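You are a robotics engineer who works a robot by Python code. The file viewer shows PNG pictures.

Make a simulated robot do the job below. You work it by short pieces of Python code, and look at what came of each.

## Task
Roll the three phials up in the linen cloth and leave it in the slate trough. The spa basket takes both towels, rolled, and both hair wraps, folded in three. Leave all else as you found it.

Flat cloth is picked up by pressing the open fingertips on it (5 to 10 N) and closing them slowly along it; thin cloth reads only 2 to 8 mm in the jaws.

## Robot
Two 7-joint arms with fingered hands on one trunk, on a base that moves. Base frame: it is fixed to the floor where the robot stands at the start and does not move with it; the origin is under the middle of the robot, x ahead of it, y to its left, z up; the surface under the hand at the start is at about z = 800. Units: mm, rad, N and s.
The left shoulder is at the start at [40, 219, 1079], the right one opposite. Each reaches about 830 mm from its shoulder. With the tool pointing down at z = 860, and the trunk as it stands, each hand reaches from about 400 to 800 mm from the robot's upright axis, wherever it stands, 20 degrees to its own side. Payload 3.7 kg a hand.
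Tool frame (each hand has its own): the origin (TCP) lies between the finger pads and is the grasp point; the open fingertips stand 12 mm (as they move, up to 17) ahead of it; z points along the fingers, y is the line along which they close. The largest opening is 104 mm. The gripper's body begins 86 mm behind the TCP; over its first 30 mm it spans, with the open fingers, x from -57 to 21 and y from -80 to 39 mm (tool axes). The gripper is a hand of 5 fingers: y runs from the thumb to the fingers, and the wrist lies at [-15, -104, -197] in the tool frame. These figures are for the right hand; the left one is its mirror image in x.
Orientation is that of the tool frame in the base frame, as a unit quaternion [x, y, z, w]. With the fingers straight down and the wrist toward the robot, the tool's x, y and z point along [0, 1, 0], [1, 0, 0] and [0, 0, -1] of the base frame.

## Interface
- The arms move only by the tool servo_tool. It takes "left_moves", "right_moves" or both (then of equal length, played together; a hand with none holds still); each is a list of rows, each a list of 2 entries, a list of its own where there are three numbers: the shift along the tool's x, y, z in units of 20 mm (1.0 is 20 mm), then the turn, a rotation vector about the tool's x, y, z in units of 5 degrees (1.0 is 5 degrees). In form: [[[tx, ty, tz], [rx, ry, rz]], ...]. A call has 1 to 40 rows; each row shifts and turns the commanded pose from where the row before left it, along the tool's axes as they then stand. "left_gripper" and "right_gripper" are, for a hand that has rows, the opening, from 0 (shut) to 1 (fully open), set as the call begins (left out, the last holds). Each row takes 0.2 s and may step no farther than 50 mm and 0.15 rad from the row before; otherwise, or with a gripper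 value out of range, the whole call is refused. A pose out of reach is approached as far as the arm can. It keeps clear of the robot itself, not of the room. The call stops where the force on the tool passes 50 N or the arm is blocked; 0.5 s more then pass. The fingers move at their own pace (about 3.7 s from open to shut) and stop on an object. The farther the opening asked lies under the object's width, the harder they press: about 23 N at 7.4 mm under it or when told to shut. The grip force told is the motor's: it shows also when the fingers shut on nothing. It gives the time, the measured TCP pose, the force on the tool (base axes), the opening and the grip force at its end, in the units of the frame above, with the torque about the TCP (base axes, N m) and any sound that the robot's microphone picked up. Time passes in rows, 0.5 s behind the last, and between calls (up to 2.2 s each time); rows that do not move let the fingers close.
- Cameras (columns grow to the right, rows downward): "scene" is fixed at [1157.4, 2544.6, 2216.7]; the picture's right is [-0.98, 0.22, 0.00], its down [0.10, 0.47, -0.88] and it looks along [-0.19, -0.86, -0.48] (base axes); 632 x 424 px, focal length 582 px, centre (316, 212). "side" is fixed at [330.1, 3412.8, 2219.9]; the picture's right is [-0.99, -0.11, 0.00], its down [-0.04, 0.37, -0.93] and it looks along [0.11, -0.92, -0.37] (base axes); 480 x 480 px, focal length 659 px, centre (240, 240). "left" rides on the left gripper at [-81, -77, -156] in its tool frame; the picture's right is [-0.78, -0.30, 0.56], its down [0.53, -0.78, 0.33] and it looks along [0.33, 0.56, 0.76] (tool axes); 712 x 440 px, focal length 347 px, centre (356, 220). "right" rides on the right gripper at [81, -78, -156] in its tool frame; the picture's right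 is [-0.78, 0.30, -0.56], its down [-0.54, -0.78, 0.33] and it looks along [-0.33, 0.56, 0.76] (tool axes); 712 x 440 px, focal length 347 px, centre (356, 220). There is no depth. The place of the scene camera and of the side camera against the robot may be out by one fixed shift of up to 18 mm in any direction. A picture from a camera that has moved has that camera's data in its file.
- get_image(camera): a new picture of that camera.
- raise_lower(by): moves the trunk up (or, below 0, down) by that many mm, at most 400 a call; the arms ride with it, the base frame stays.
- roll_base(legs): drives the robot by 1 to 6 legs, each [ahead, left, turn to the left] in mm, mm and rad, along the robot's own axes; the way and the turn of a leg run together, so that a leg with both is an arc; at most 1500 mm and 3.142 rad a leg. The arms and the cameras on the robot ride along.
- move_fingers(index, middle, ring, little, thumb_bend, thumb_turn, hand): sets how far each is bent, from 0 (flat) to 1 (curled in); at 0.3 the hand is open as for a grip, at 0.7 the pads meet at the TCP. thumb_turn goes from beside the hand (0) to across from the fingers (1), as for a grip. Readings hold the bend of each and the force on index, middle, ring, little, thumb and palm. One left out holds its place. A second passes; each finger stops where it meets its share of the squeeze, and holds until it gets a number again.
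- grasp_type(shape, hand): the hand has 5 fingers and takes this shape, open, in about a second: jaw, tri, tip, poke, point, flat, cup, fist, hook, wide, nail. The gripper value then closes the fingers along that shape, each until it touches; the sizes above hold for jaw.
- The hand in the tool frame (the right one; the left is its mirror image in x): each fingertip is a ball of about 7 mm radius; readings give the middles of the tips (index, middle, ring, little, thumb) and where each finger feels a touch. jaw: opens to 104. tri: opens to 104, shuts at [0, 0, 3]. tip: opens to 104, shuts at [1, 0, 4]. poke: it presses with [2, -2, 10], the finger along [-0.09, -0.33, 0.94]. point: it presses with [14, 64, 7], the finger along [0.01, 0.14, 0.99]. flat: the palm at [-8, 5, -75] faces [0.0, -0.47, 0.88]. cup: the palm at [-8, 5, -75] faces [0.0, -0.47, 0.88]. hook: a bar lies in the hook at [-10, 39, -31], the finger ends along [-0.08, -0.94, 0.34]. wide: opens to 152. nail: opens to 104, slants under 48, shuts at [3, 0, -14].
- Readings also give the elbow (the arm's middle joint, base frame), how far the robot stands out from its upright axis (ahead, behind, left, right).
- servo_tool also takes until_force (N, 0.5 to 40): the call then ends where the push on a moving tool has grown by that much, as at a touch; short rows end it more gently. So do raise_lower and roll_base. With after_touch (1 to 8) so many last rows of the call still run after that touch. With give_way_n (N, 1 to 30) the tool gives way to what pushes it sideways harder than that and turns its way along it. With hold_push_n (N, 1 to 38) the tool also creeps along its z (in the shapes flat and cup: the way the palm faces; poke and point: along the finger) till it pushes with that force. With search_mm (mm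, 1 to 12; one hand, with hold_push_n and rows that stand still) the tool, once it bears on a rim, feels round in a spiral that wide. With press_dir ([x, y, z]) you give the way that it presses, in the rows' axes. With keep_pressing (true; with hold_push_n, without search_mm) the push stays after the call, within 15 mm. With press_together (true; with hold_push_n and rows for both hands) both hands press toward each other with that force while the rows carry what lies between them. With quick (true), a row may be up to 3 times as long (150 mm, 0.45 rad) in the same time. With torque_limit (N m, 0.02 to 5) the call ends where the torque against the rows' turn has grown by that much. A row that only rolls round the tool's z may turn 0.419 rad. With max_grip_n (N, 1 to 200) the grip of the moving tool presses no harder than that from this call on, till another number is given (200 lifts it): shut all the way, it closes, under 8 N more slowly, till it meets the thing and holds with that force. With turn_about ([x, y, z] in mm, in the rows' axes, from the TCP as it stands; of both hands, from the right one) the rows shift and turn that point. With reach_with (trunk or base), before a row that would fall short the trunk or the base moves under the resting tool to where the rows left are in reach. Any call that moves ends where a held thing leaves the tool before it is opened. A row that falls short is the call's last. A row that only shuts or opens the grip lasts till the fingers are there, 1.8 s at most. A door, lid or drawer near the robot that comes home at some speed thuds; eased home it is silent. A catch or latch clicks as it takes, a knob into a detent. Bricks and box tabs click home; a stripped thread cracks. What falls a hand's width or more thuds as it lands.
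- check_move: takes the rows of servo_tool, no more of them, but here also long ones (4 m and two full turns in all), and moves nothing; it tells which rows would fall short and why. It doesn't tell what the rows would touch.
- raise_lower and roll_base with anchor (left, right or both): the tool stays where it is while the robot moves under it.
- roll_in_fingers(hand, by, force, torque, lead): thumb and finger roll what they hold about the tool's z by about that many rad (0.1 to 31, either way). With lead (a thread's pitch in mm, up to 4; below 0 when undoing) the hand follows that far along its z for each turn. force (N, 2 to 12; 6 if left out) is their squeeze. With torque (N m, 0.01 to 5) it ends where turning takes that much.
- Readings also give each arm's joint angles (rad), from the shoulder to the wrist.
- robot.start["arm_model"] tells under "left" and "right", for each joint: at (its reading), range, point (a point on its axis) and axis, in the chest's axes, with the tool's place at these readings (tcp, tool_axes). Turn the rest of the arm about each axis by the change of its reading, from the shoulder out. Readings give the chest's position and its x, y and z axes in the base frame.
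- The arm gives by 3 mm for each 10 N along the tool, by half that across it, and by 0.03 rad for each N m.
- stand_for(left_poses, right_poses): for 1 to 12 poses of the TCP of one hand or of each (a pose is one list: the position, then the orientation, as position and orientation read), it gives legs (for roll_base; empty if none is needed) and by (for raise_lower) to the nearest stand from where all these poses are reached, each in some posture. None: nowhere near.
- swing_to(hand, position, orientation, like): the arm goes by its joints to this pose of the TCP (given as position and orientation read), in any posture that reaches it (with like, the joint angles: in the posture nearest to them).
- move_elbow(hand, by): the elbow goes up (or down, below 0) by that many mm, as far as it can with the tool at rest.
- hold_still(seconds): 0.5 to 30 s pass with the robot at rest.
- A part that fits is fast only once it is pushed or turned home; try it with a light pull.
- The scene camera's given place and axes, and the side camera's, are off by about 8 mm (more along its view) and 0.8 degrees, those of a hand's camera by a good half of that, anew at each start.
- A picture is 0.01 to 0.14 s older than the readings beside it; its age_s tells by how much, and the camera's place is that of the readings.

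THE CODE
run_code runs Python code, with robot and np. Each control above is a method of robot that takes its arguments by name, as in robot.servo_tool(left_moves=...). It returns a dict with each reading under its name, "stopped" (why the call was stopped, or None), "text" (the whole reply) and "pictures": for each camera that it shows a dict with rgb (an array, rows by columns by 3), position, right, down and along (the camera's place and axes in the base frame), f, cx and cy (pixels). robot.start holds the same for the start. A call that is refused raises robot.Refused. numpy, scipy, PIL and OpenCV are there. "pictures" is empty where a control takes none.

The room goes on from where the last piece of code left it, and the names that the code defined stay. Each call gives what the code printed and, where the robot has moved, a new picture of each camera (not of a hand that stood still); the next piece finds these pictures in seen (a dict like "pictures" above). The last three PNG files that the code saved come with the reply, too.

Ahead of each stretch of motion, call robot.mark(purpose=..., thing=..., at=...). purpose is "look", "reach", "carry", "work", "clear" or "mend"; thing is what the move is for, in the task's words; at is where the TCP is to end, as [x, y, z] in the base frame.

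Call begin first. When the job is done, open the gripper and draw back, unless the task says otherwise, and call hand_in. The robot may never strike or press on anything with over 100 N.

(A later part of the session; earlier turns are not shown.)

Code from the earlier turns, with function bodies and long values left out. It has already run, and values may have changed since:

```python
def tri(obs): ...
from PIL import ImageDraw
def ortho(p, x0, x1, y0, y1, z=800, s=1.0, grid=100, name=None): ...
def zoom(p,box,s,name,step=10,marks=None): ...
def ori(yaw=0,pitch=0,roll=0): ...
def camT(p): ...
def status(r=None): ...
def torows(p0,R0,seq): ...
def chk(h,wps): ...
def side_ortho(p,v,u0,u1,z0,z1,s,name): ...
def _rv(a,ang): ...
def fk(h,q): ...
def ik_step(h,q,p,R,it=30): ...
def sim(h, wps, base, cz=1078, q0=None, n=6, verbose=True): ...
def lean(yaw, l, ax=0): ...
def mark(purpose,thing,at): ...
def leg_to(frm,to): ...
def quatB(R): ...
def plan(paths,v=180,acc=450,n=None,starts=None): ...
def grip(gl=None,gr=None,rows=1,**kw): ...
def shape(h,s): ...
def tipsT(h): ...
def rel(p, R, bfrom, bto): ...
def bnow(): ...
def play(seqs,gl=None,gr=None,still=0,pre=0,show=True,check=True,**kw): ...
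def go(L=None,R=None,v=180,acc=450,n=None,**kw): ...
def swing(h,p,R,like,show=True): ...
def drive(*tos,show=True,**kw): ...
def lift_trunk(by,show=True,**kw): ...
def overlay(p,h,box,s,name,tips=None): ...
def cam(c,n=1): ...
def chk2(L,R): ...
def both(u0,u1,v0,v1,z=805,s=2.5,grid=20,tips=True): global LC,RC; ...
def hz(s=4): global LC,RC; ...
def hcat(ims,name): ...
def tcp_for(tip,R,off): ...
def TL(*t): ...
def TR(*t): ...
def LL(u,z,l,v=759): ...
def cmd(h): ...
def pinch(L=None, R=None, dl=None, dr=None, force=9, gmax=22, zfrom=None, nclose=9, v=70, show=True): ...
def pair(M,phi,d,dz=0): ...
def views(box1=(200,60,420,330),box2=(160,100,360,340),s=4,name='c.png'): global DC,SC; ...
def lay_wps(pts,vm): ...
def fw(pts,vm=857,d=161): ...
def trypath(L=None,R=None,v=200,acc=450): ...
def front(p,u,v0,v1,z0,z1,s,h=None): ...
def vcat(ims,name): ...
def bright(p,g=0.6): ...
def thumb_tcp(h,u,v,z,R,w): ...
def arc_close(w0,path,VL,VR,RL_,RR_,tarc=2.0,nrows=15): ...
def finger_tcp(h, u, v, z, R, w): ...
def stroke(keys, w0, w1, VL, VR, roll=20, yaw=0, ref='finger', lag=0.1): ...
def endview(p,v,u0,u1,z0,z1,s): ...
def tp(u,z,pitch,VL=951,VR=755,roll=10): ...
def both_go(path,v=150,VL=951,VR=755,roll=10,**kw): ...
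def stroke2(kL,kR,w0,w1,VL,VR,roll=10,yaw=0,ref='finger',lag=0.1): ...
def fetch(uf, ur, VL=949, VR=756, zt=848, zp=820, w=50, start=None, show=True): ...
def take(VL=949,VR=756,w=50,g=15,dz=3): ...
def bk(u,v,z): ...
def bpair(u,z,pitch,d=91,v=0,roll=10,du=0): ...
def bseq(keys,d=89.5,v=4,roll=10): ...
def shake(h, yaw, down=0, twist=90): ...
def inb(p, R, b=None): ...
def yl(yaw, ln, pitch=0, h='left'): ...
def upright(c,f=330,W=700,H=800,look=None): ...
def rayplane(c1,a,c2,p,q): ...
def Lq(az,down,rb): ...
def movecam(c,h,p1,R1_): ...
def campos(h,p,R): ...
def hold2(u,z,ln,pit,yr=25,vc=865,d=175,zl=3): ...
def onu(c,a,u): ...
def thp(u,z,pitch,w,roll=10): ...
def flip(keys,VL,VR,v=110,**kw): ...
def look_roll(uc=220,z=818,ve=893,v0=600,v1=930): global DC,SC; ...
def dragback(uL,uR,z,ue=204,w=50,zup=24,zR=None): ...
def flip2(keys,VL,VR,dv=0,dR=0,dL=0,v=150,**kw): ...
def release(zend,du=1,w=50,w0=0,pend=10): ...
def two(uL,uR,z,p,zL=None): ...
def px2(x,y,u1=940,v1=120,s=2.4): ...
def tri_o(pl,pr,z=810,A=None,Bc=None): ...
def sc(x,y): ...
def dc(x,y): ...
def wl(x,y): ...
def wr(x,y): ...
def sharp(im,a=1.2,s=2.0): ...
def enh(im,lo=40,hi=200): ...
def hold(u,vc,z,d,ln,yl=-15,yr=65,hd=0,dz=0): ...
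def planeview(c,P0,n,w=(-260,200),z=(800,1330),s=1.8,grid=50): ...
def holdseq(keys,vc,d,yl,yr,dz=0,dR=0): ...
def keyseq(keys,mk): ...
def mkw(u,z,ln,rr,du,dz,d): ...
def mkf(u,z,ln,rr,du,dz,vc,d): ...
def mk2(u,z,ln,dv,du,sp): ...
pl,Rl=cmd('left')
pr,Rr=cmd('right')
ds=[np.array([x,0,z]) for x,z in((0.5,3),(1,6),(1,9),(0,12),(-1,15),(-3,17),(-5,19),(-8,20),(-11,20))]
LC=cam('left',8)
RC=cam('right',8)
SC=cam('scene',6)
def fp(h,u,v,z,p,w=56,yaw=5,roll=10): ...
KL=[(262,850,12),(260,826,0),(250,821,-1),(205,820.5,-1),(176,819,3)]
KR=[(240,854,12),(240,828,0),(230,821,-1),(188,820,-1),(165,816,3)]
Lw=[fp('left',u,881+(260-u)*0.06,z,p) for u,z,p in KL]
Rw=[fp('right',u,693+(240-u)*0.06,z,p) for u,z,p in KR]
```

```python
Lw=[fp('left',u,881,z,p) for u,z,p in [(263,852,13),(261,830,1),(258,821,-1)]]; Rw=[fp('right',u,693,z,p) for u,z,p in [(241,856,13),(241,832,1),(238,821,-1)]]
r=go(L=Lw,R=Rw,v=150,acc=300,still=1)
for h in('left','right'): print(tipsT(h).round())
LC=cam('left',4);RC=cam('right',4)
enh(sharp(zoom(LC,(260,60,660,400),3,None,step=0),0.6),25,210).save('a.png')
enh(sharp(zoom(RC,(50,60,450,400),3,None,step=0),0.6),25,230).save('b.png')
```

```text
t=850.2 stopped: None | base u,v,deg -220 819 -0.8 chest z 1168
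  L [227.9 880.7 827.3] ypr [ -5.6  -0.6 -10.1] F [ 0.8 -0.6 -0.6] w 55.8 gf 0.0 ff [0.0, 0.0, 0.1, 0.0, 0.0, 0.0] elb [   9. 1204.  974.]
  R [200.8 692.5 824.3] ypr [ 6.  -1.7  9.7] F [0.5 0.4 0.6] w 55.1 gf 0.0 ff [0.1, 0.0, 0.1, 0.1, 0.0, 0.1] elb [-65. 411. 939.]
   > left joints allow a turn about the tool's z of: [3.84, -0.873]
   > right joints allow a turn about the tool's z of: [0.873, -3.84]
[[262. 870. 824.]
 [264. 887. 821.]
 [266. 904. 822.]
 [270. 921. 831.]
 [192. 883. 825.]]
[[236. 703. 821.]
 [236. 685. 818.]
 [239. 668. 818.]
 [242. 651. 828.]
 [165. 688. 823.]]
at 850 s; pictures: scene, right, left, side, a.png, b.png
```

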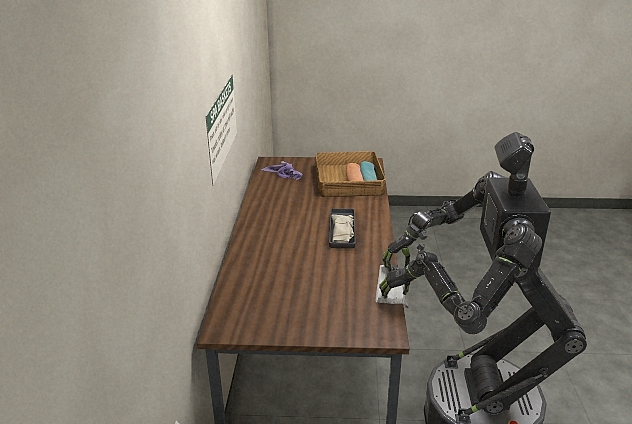

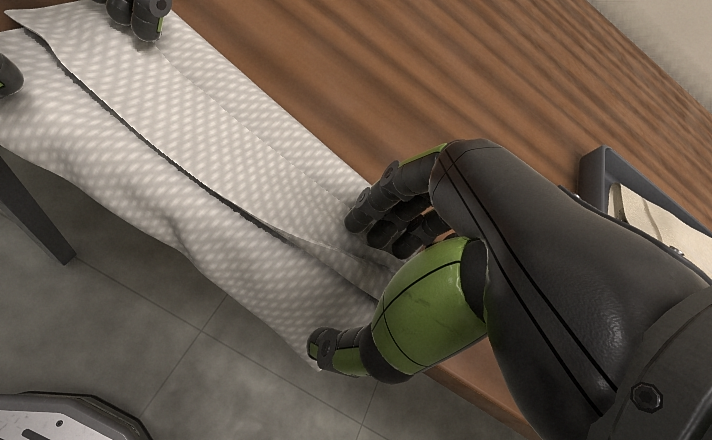

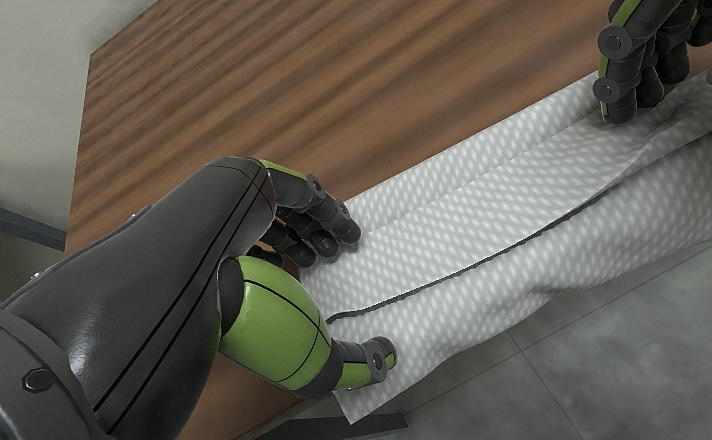

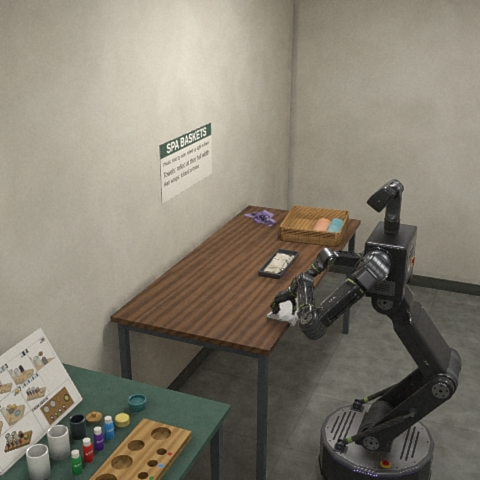

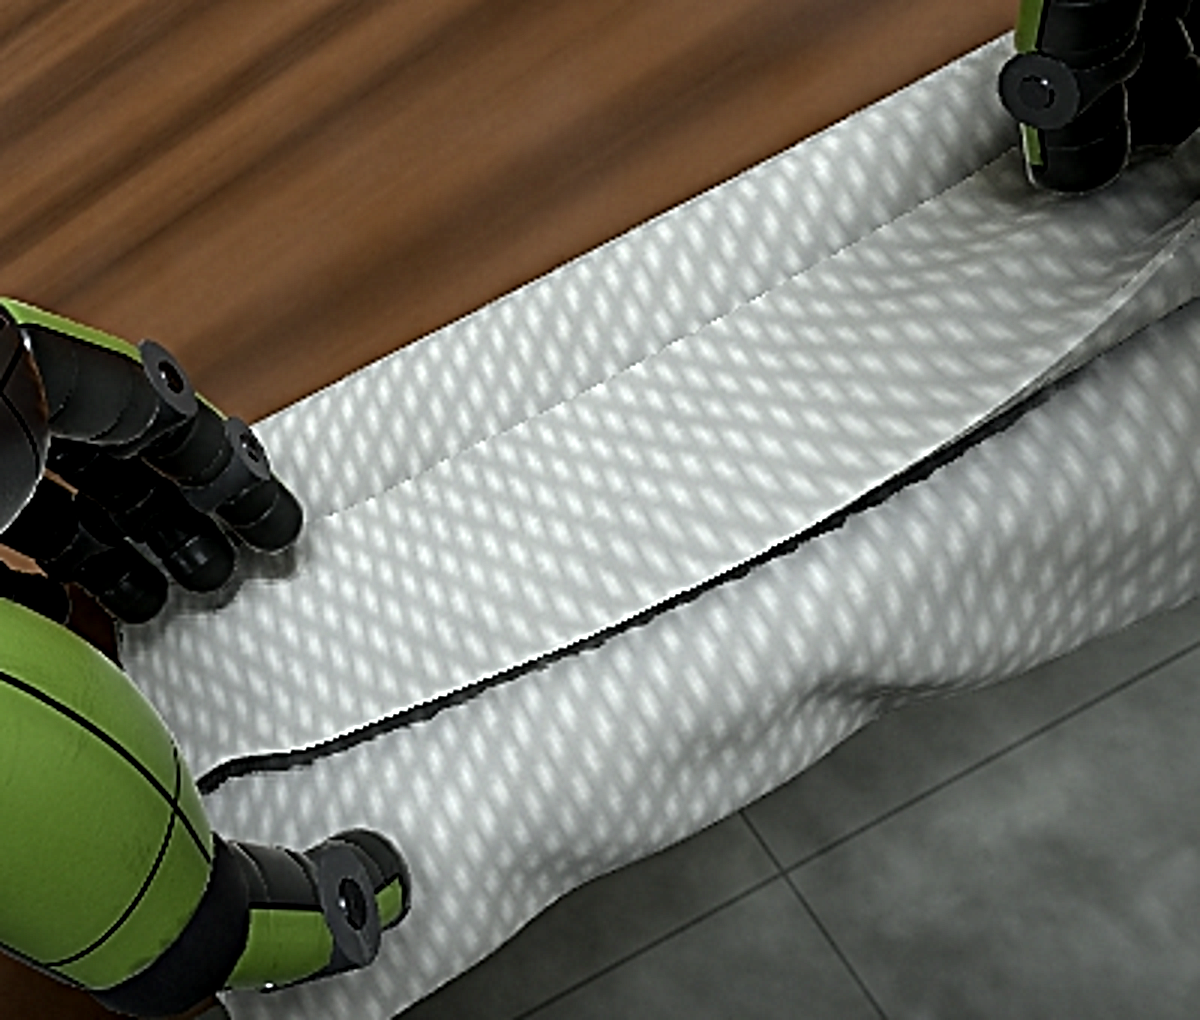

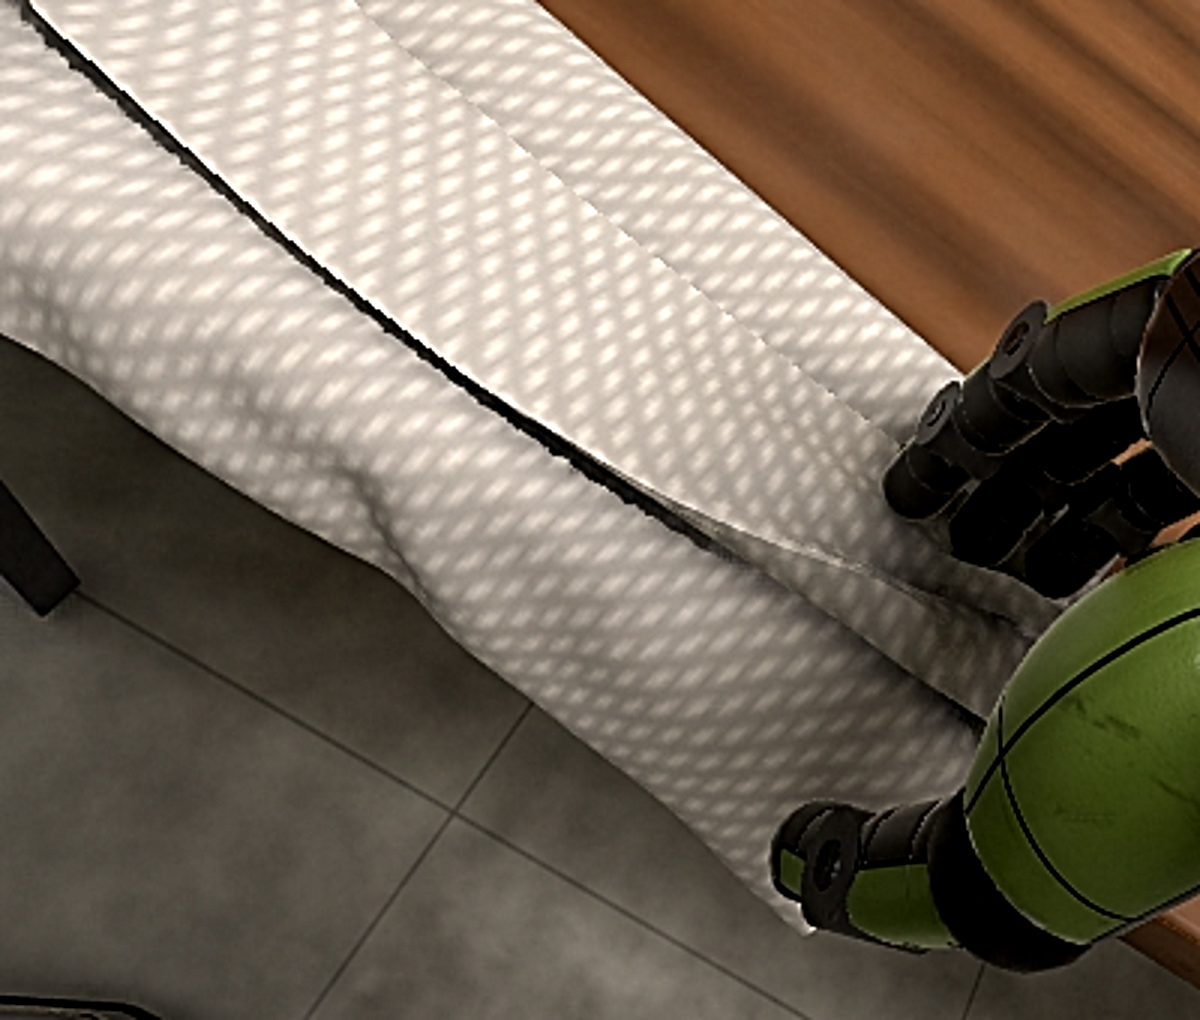

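```python
LC=cam('left',8);RC=cam('right',8)
ims=[]
for h,c in(('left',LC),('right',RC)):
    im=enh(sharp(ortho(c,140,320,630,940,812,4,grid=0),0.6),25,220); d=ImageDraw.Draw(im,'RGBA')
    for u in range(140,320,20): d.line([(0,(320-u)*4),(im.width,(320-u)*4)],fill=(255,255,0,60)); d.text((2,(320-u)*4-11),str(u),fill=(255,255,0,255))
    for v in range(640,940,20): d.line([((940-v)*4,0),((940-v)*4,im.height)],fill=(255,255,0,60)); d.text(((940-v)*4+2,2),str(v),fill=(255,255,0,255))
    for hh in('left','right'):
      for t in tipsT(hh):
        x=(940-t[1])*4;y=(320-t[0])*4; d.ellipse([x-28,y-28,x+28,y+28],outline=(255,0,0,255))
    ims.append(im)
ims[0].save('a.png');ims[1].save('b.png')
enh(sharp(zoom(LC,(560,30,712,220),6,None,step=0),0.6),15,170).save('c.png')
print(LC['position'],RC['position'])
```

```text
[147.3 834.5 995.2] [120.9 734.8 993.4]
at 850 s; pictures: a.png, b.png, c.png
```

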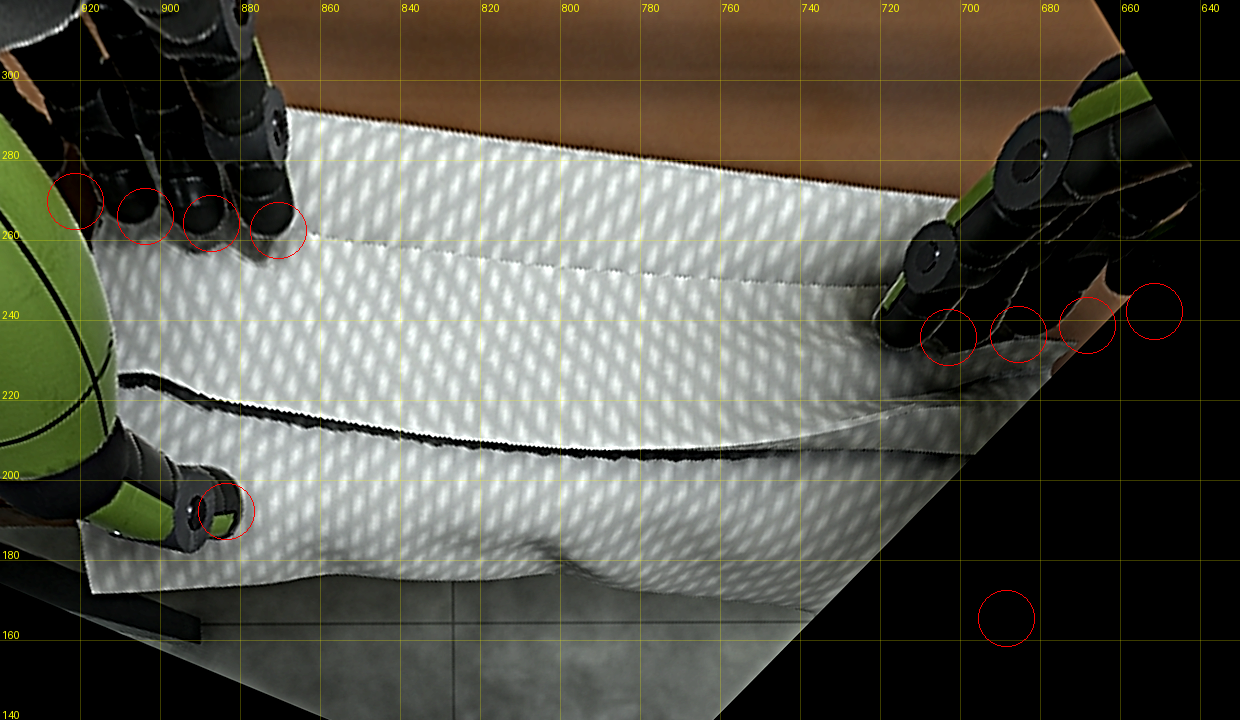

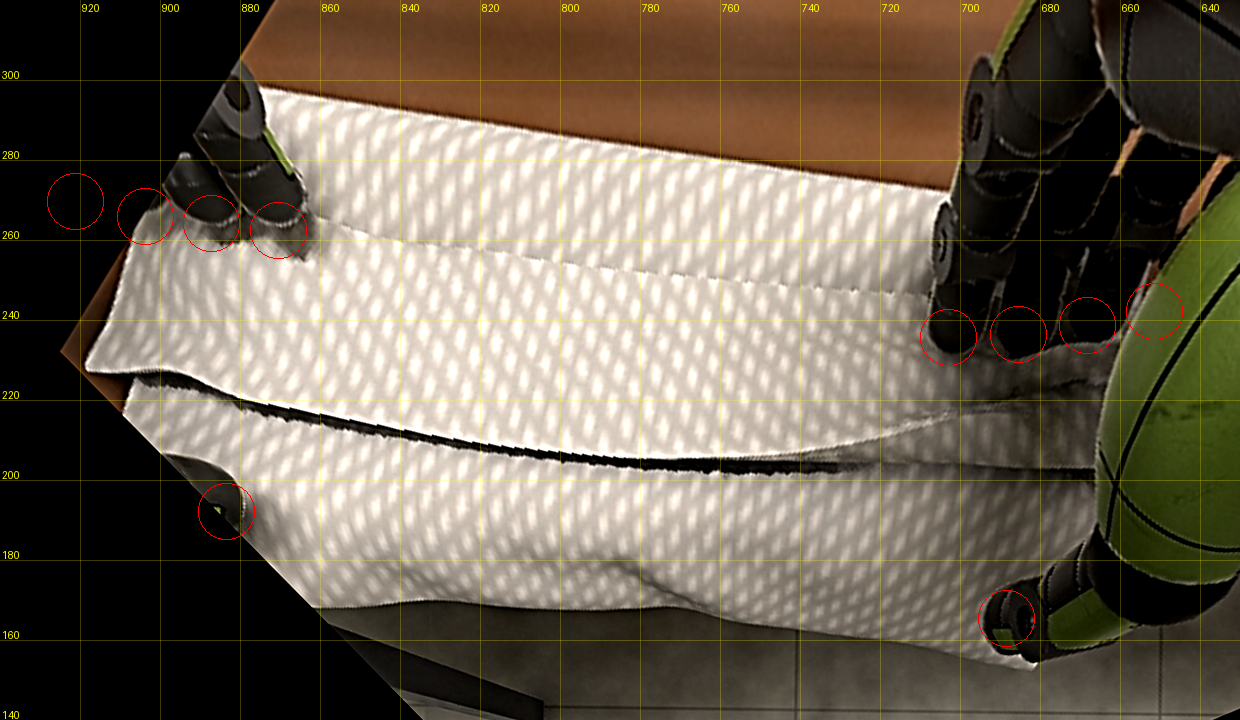

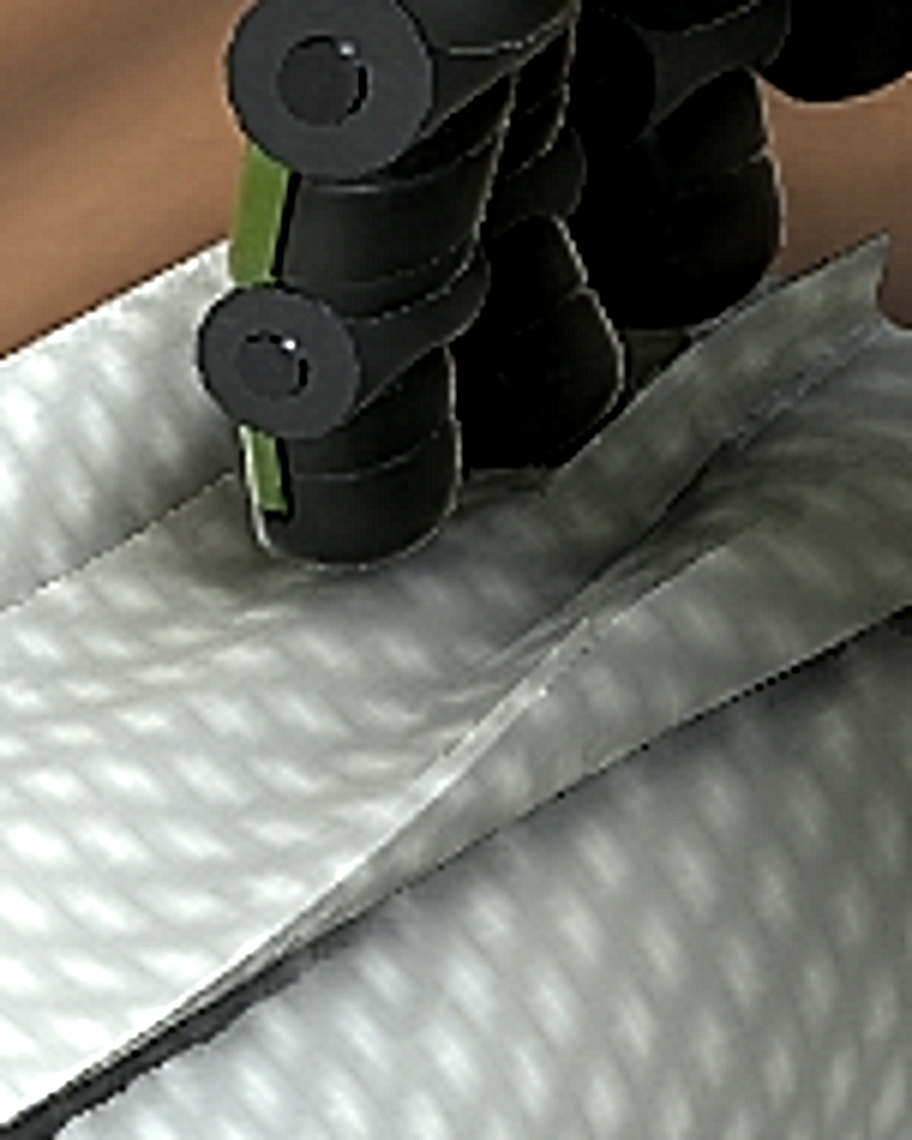

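```python
def maps(u0=140,u1=320,v0=630,v1=940,z=812,s=4,n=4):
    global LC,RC
    LC=cam('left',n);RC=cam('right',n); ims=[]
    for h,c in(('left',LC),('right',RC)):
        im=enh(sharp(ortho(c,u0,u1,v0,v1,z,s,grid=0),0.6),25,220); d=ImageDraw.Draw(im,'RGBA')
        for u in range(u0,u1,20): d.line([(0,(u1-u)*s),(im.width,(u1-u)*s)],fill=(255,255,0,60)); d.text((2,(u1-u)*s-11),str(u),fill=(255,255,0,255))
        for v in range(v0+(-v0)%20,v1,20): d.line([((v1-v)*s,0),((v1-v)*s,im.height)],fill=(255,255,0,60)); d.text(((v1-v)*s+2,2),str(v),fill=(255,255,0,255))
        for t in tipsT(h):
            x=(v1-t[1])*s;y=(u1-t[0])*s; d.ellipse([x-7*s,y-7*s,x+7*s,y+7*s],outline=(255,0,0,255))
        ims.append(im)
    ims[0].save('a.png');ims[1].save('b.png')
pl,Rl=cmd('left'); pr,Rr=cmd('right')
sq={'left':[(pl+np.array(d),Rl) for d in([-3,0,-2],[-6,0,-4],[-11,0,-4],[-17,0,-4],[-23,0,-4],[-27,0,-4])],
    'right':[(pr+np.array(d),Rr) for d in([0,0,0],[-2,0,0],[-7,0,0],[-13,0,0],[-19,0,0],[-22,0,0])]}
r=play(sq,still=1); maps()
```

```text
t=851.8 stopped: None | base u,v,deg -220 819 -0.8 chest z 1168
  L [200.4 880.7 822.7] ypr [ -5.6  -0.5 -10. ] F [ 1.1 -0.5 -0.6] w 55.8 gf 0.2 ff [0.0, 0.0, 0.0, 0.0, 0.0, 0.1] elb [  -3. 1209.  968.]
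  R [179.8 692.2 824.5] ypr [ 5.9 -1.5  9.7] F [0.6 0.3 0.7] w 55.1 gf 0.1 ff [0.1, 0.0, 0.1, 0.0, 0.1, 0.0] elb [-78. 405. 938.]
   > left joints allow a turn about the tool's z of: [4.014, -1.745]
   > right joints allow a turn about the tool's z of: [0.698, -4.014]
at 852 s; pictures: scene, right, left, side, a.png, b.png
```

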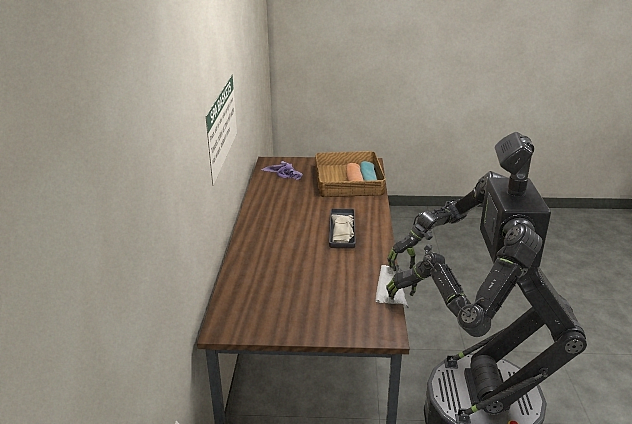

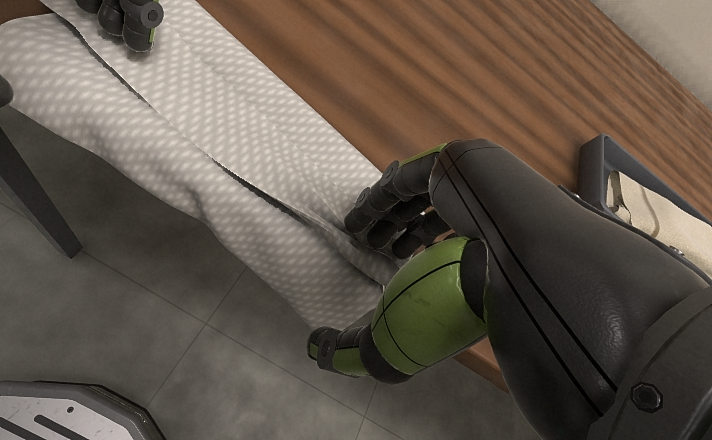

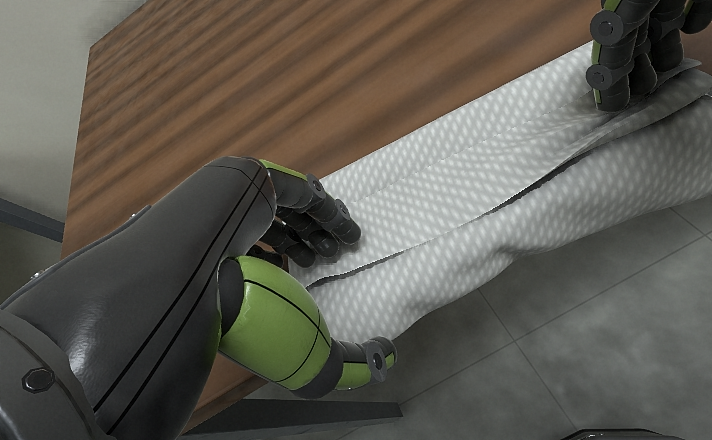

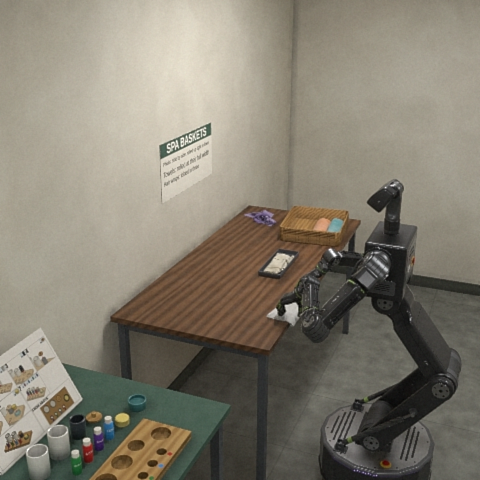

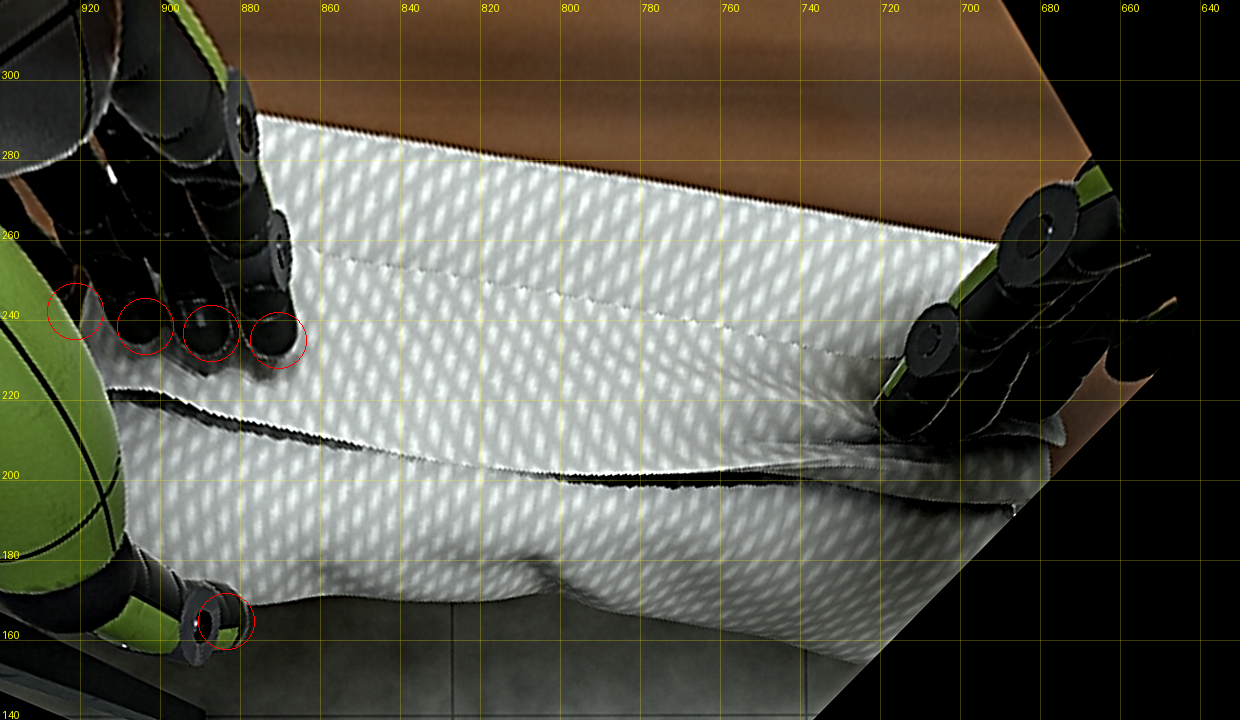

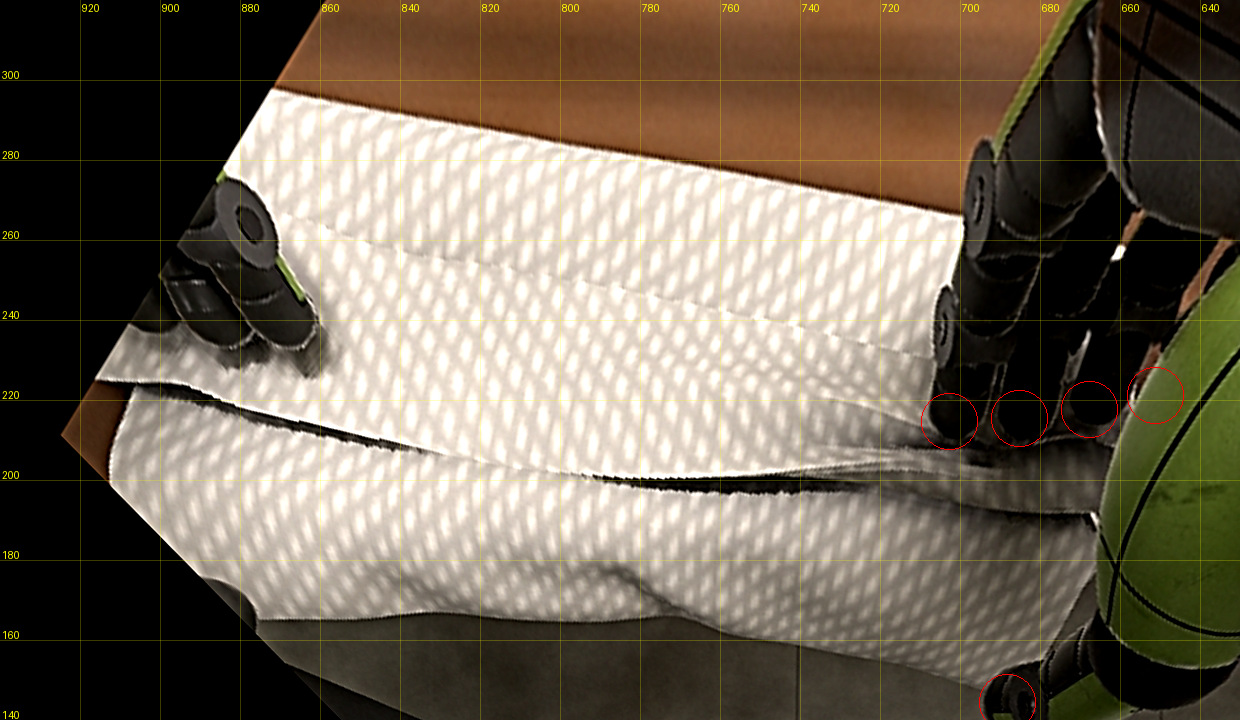

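```python
pl,Rl=cmd('left'); pr,Rr=cmd('right')
Lw=[(pl+[3,0,15],Rl),(pl+[14,0,32],Rl)]
Rw=[(pr+[6,-4,15],Rr),(pr+[24,-24,17],Rr)]
r=go(L=Lw,R=Rw,v=90,acc=300,still=1); maps()
print(tipsT('right').round())
enh(sharp(zoom(LC,(540,30,712,220),6,None,step=0),0.6),15,170).save('c.png')
```

```text
t=853.4 stopped: None | base u,v,deg -220 819 -0.8 chest z 1168
  L [214.7 880.1 854.9] ypr [ -5.6  -0.6 -10.1] F [ 0.8 -0.7 -0.9] w 55.8 gf 0.1 ff [0.0, 0.0, 0.1, 0.0, 0.1, 0.1] elb [  12. 1206.  979.]
  R [203.7 669.2 841.5] ypr [ 5.9 -1.5  9.7] F [0.6 0.4 0.8] w 55.1 gf 0.1 ff [0.0, 0.0, 0.0, 0.0, 0.1, 0.1] elb [-69. 394. 952.]
   > left joints allow a turn about the tool's z of: [4.014, -1.745]
   > right joints allow a turn about the tool's z of: [0.873, -3.84]
[[239. 679. 838.]
 [239. 662. 835.]
 [241. 645. 836.]
 [245. 628. 845.]
 [168. 665. 840.]]
at 853 s; pictures: scene, right, left, side, a.png, b.png, c.png
```

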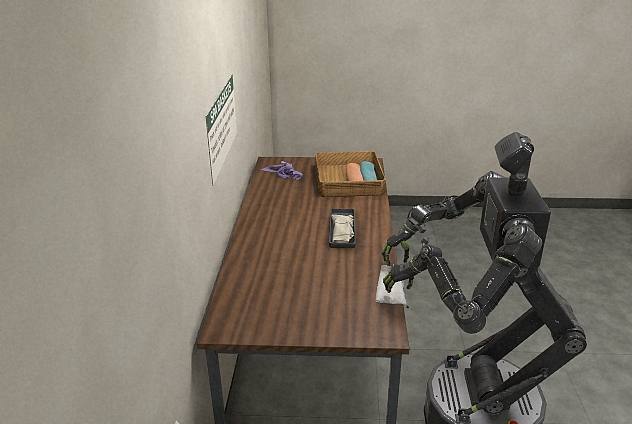

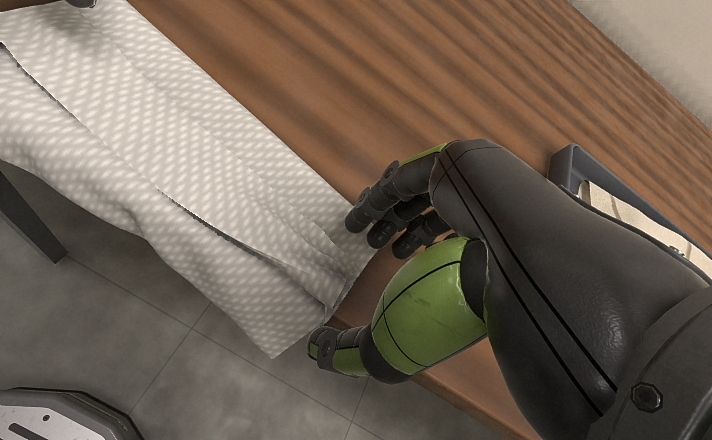

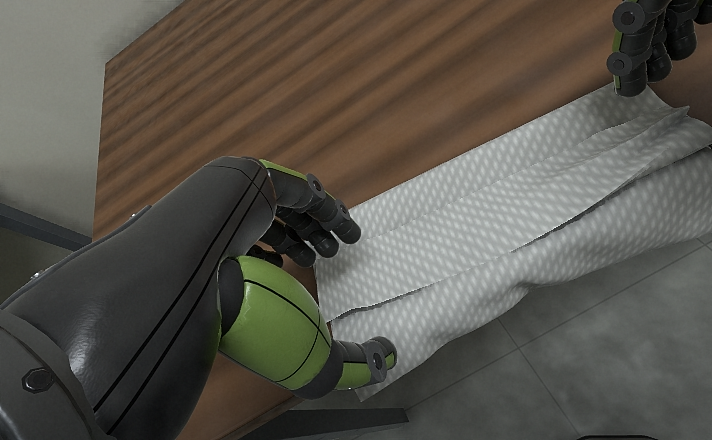

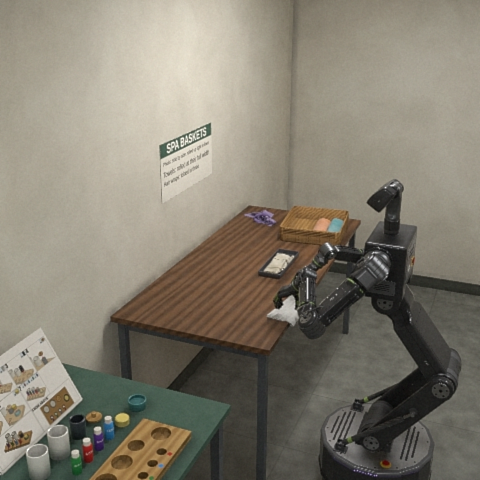

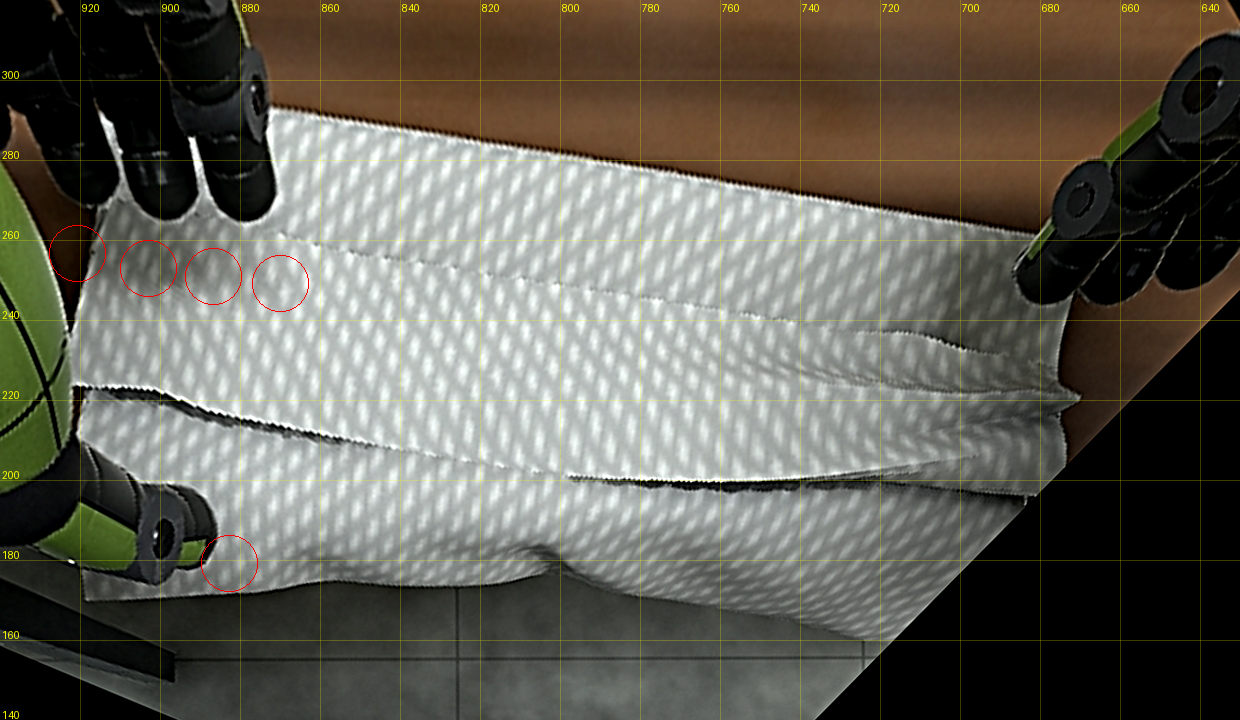

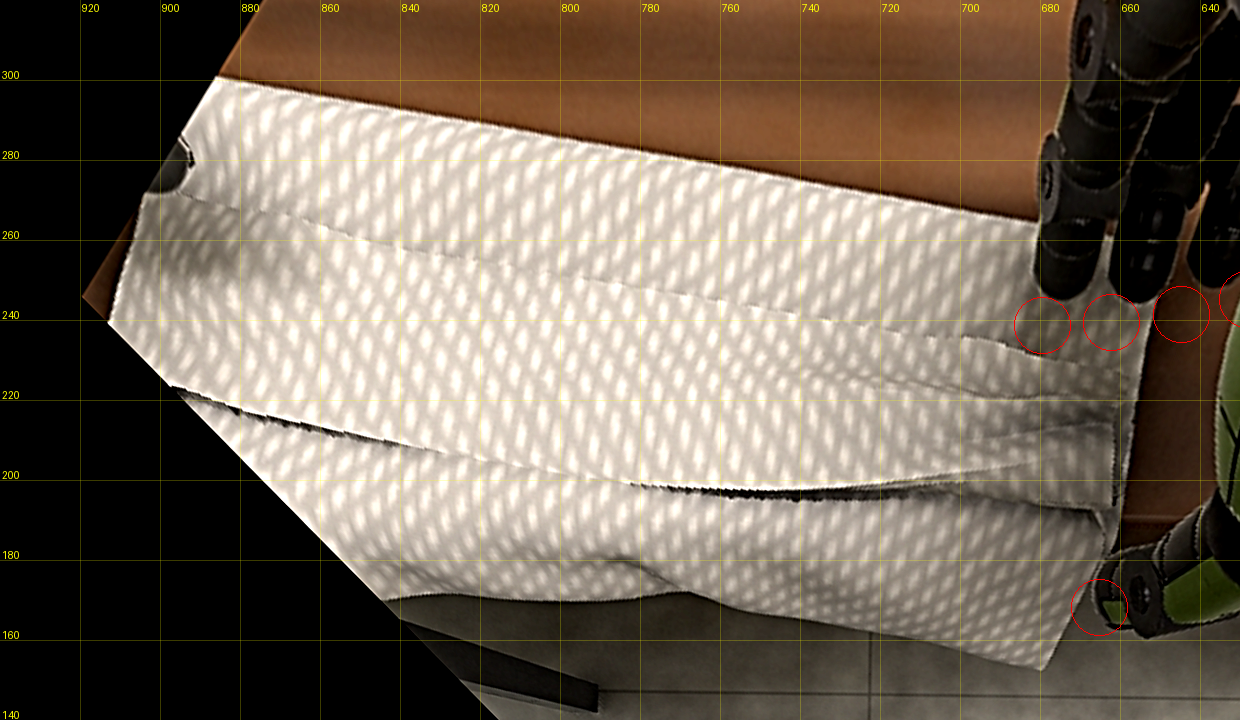

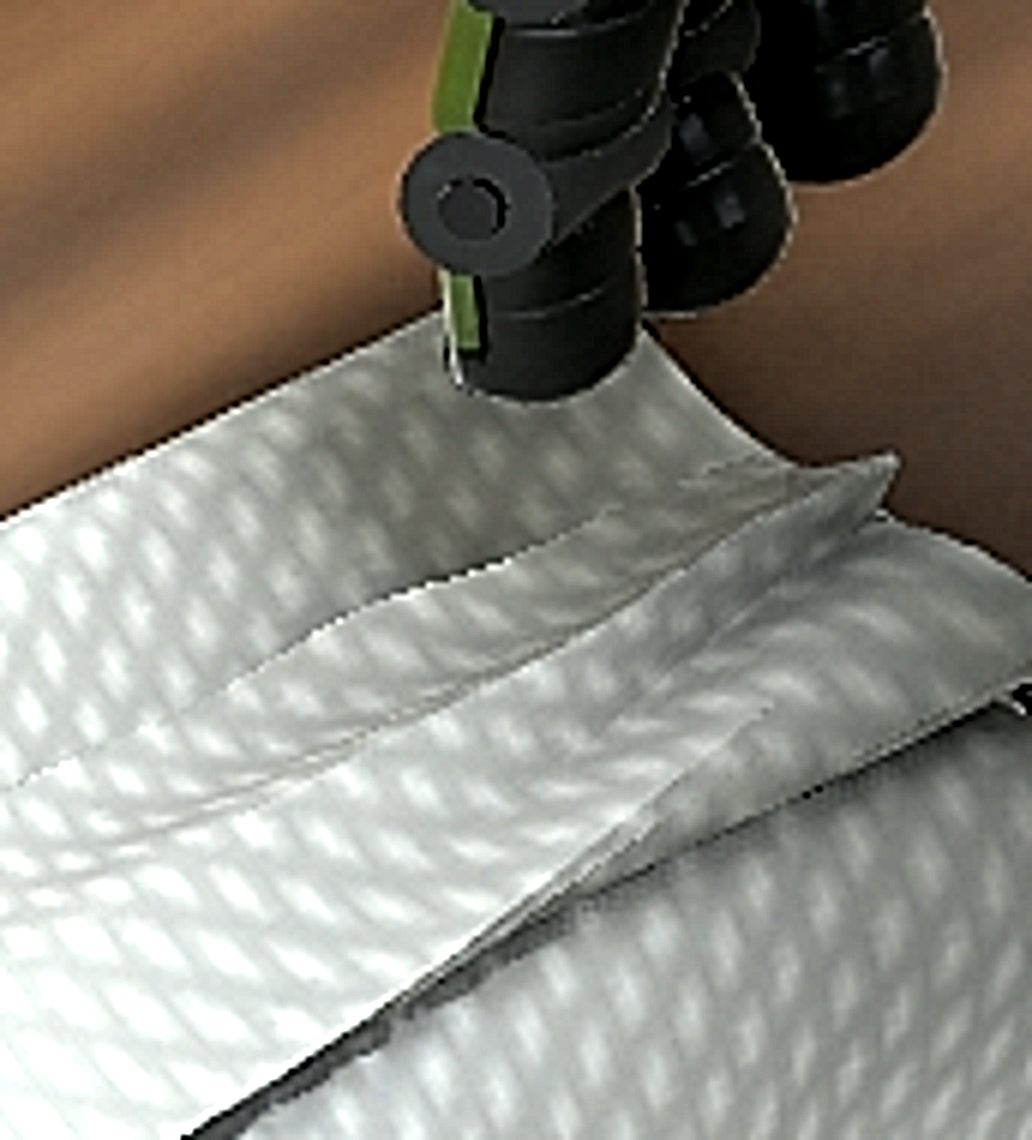

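```python
mark('mend','white hair wrap',(216,669,823))
pr,Rr=cmd('right'); Rr=ori(4,0,8)
r=go(R=[(np.array([212,669,836.]),Rr),(np.array([216,669,823.5]),Rr)],n=6,gr=22/104,still=1)
print(tipsT('right').round())
LC=cam('left',3);RC=cam('right',3)
hcat([enh(zoom(LC,(560,20,712,200),5,None,step=0),15,170),enh(zoom(RC,(250,190,430,370),5,None,step=0),15,200)],'a.png')
```

```text
t=854.8 stopped: None | base u,v,deg -220 819 -0.8 chest z 1168
  L [214.5 880.2 854.8] ypr [ -5.6  -0.6 -10.1] F [ 0.8 -0.8 -0.7] w 55.8 gf 0.1 ff [0.1, 0.0, 0.0, 0.0, 0.0, 0.0] elb [  12. 1206.  979.]
  R [215.4 668.7 823.3] ypr [ 4.7 -0.5  7.6] F [0.6 0.6 0.7] w 21.4 gf 0.2 ff [0.0, 0.0, 0.0, 0.1, 0.0, 0.0] elb [-66. 400. 948.]
   > right joints allow a turn about the tool's z of: [0.873, -3.84]
[[231. 677. 820.]
 [234. 660. 818.]
 [237. 642. 819.]
 [240. 626. 830.]
 [197. 668. 820.]]
at 855 s; pictures: scene, right, side, a.png
```

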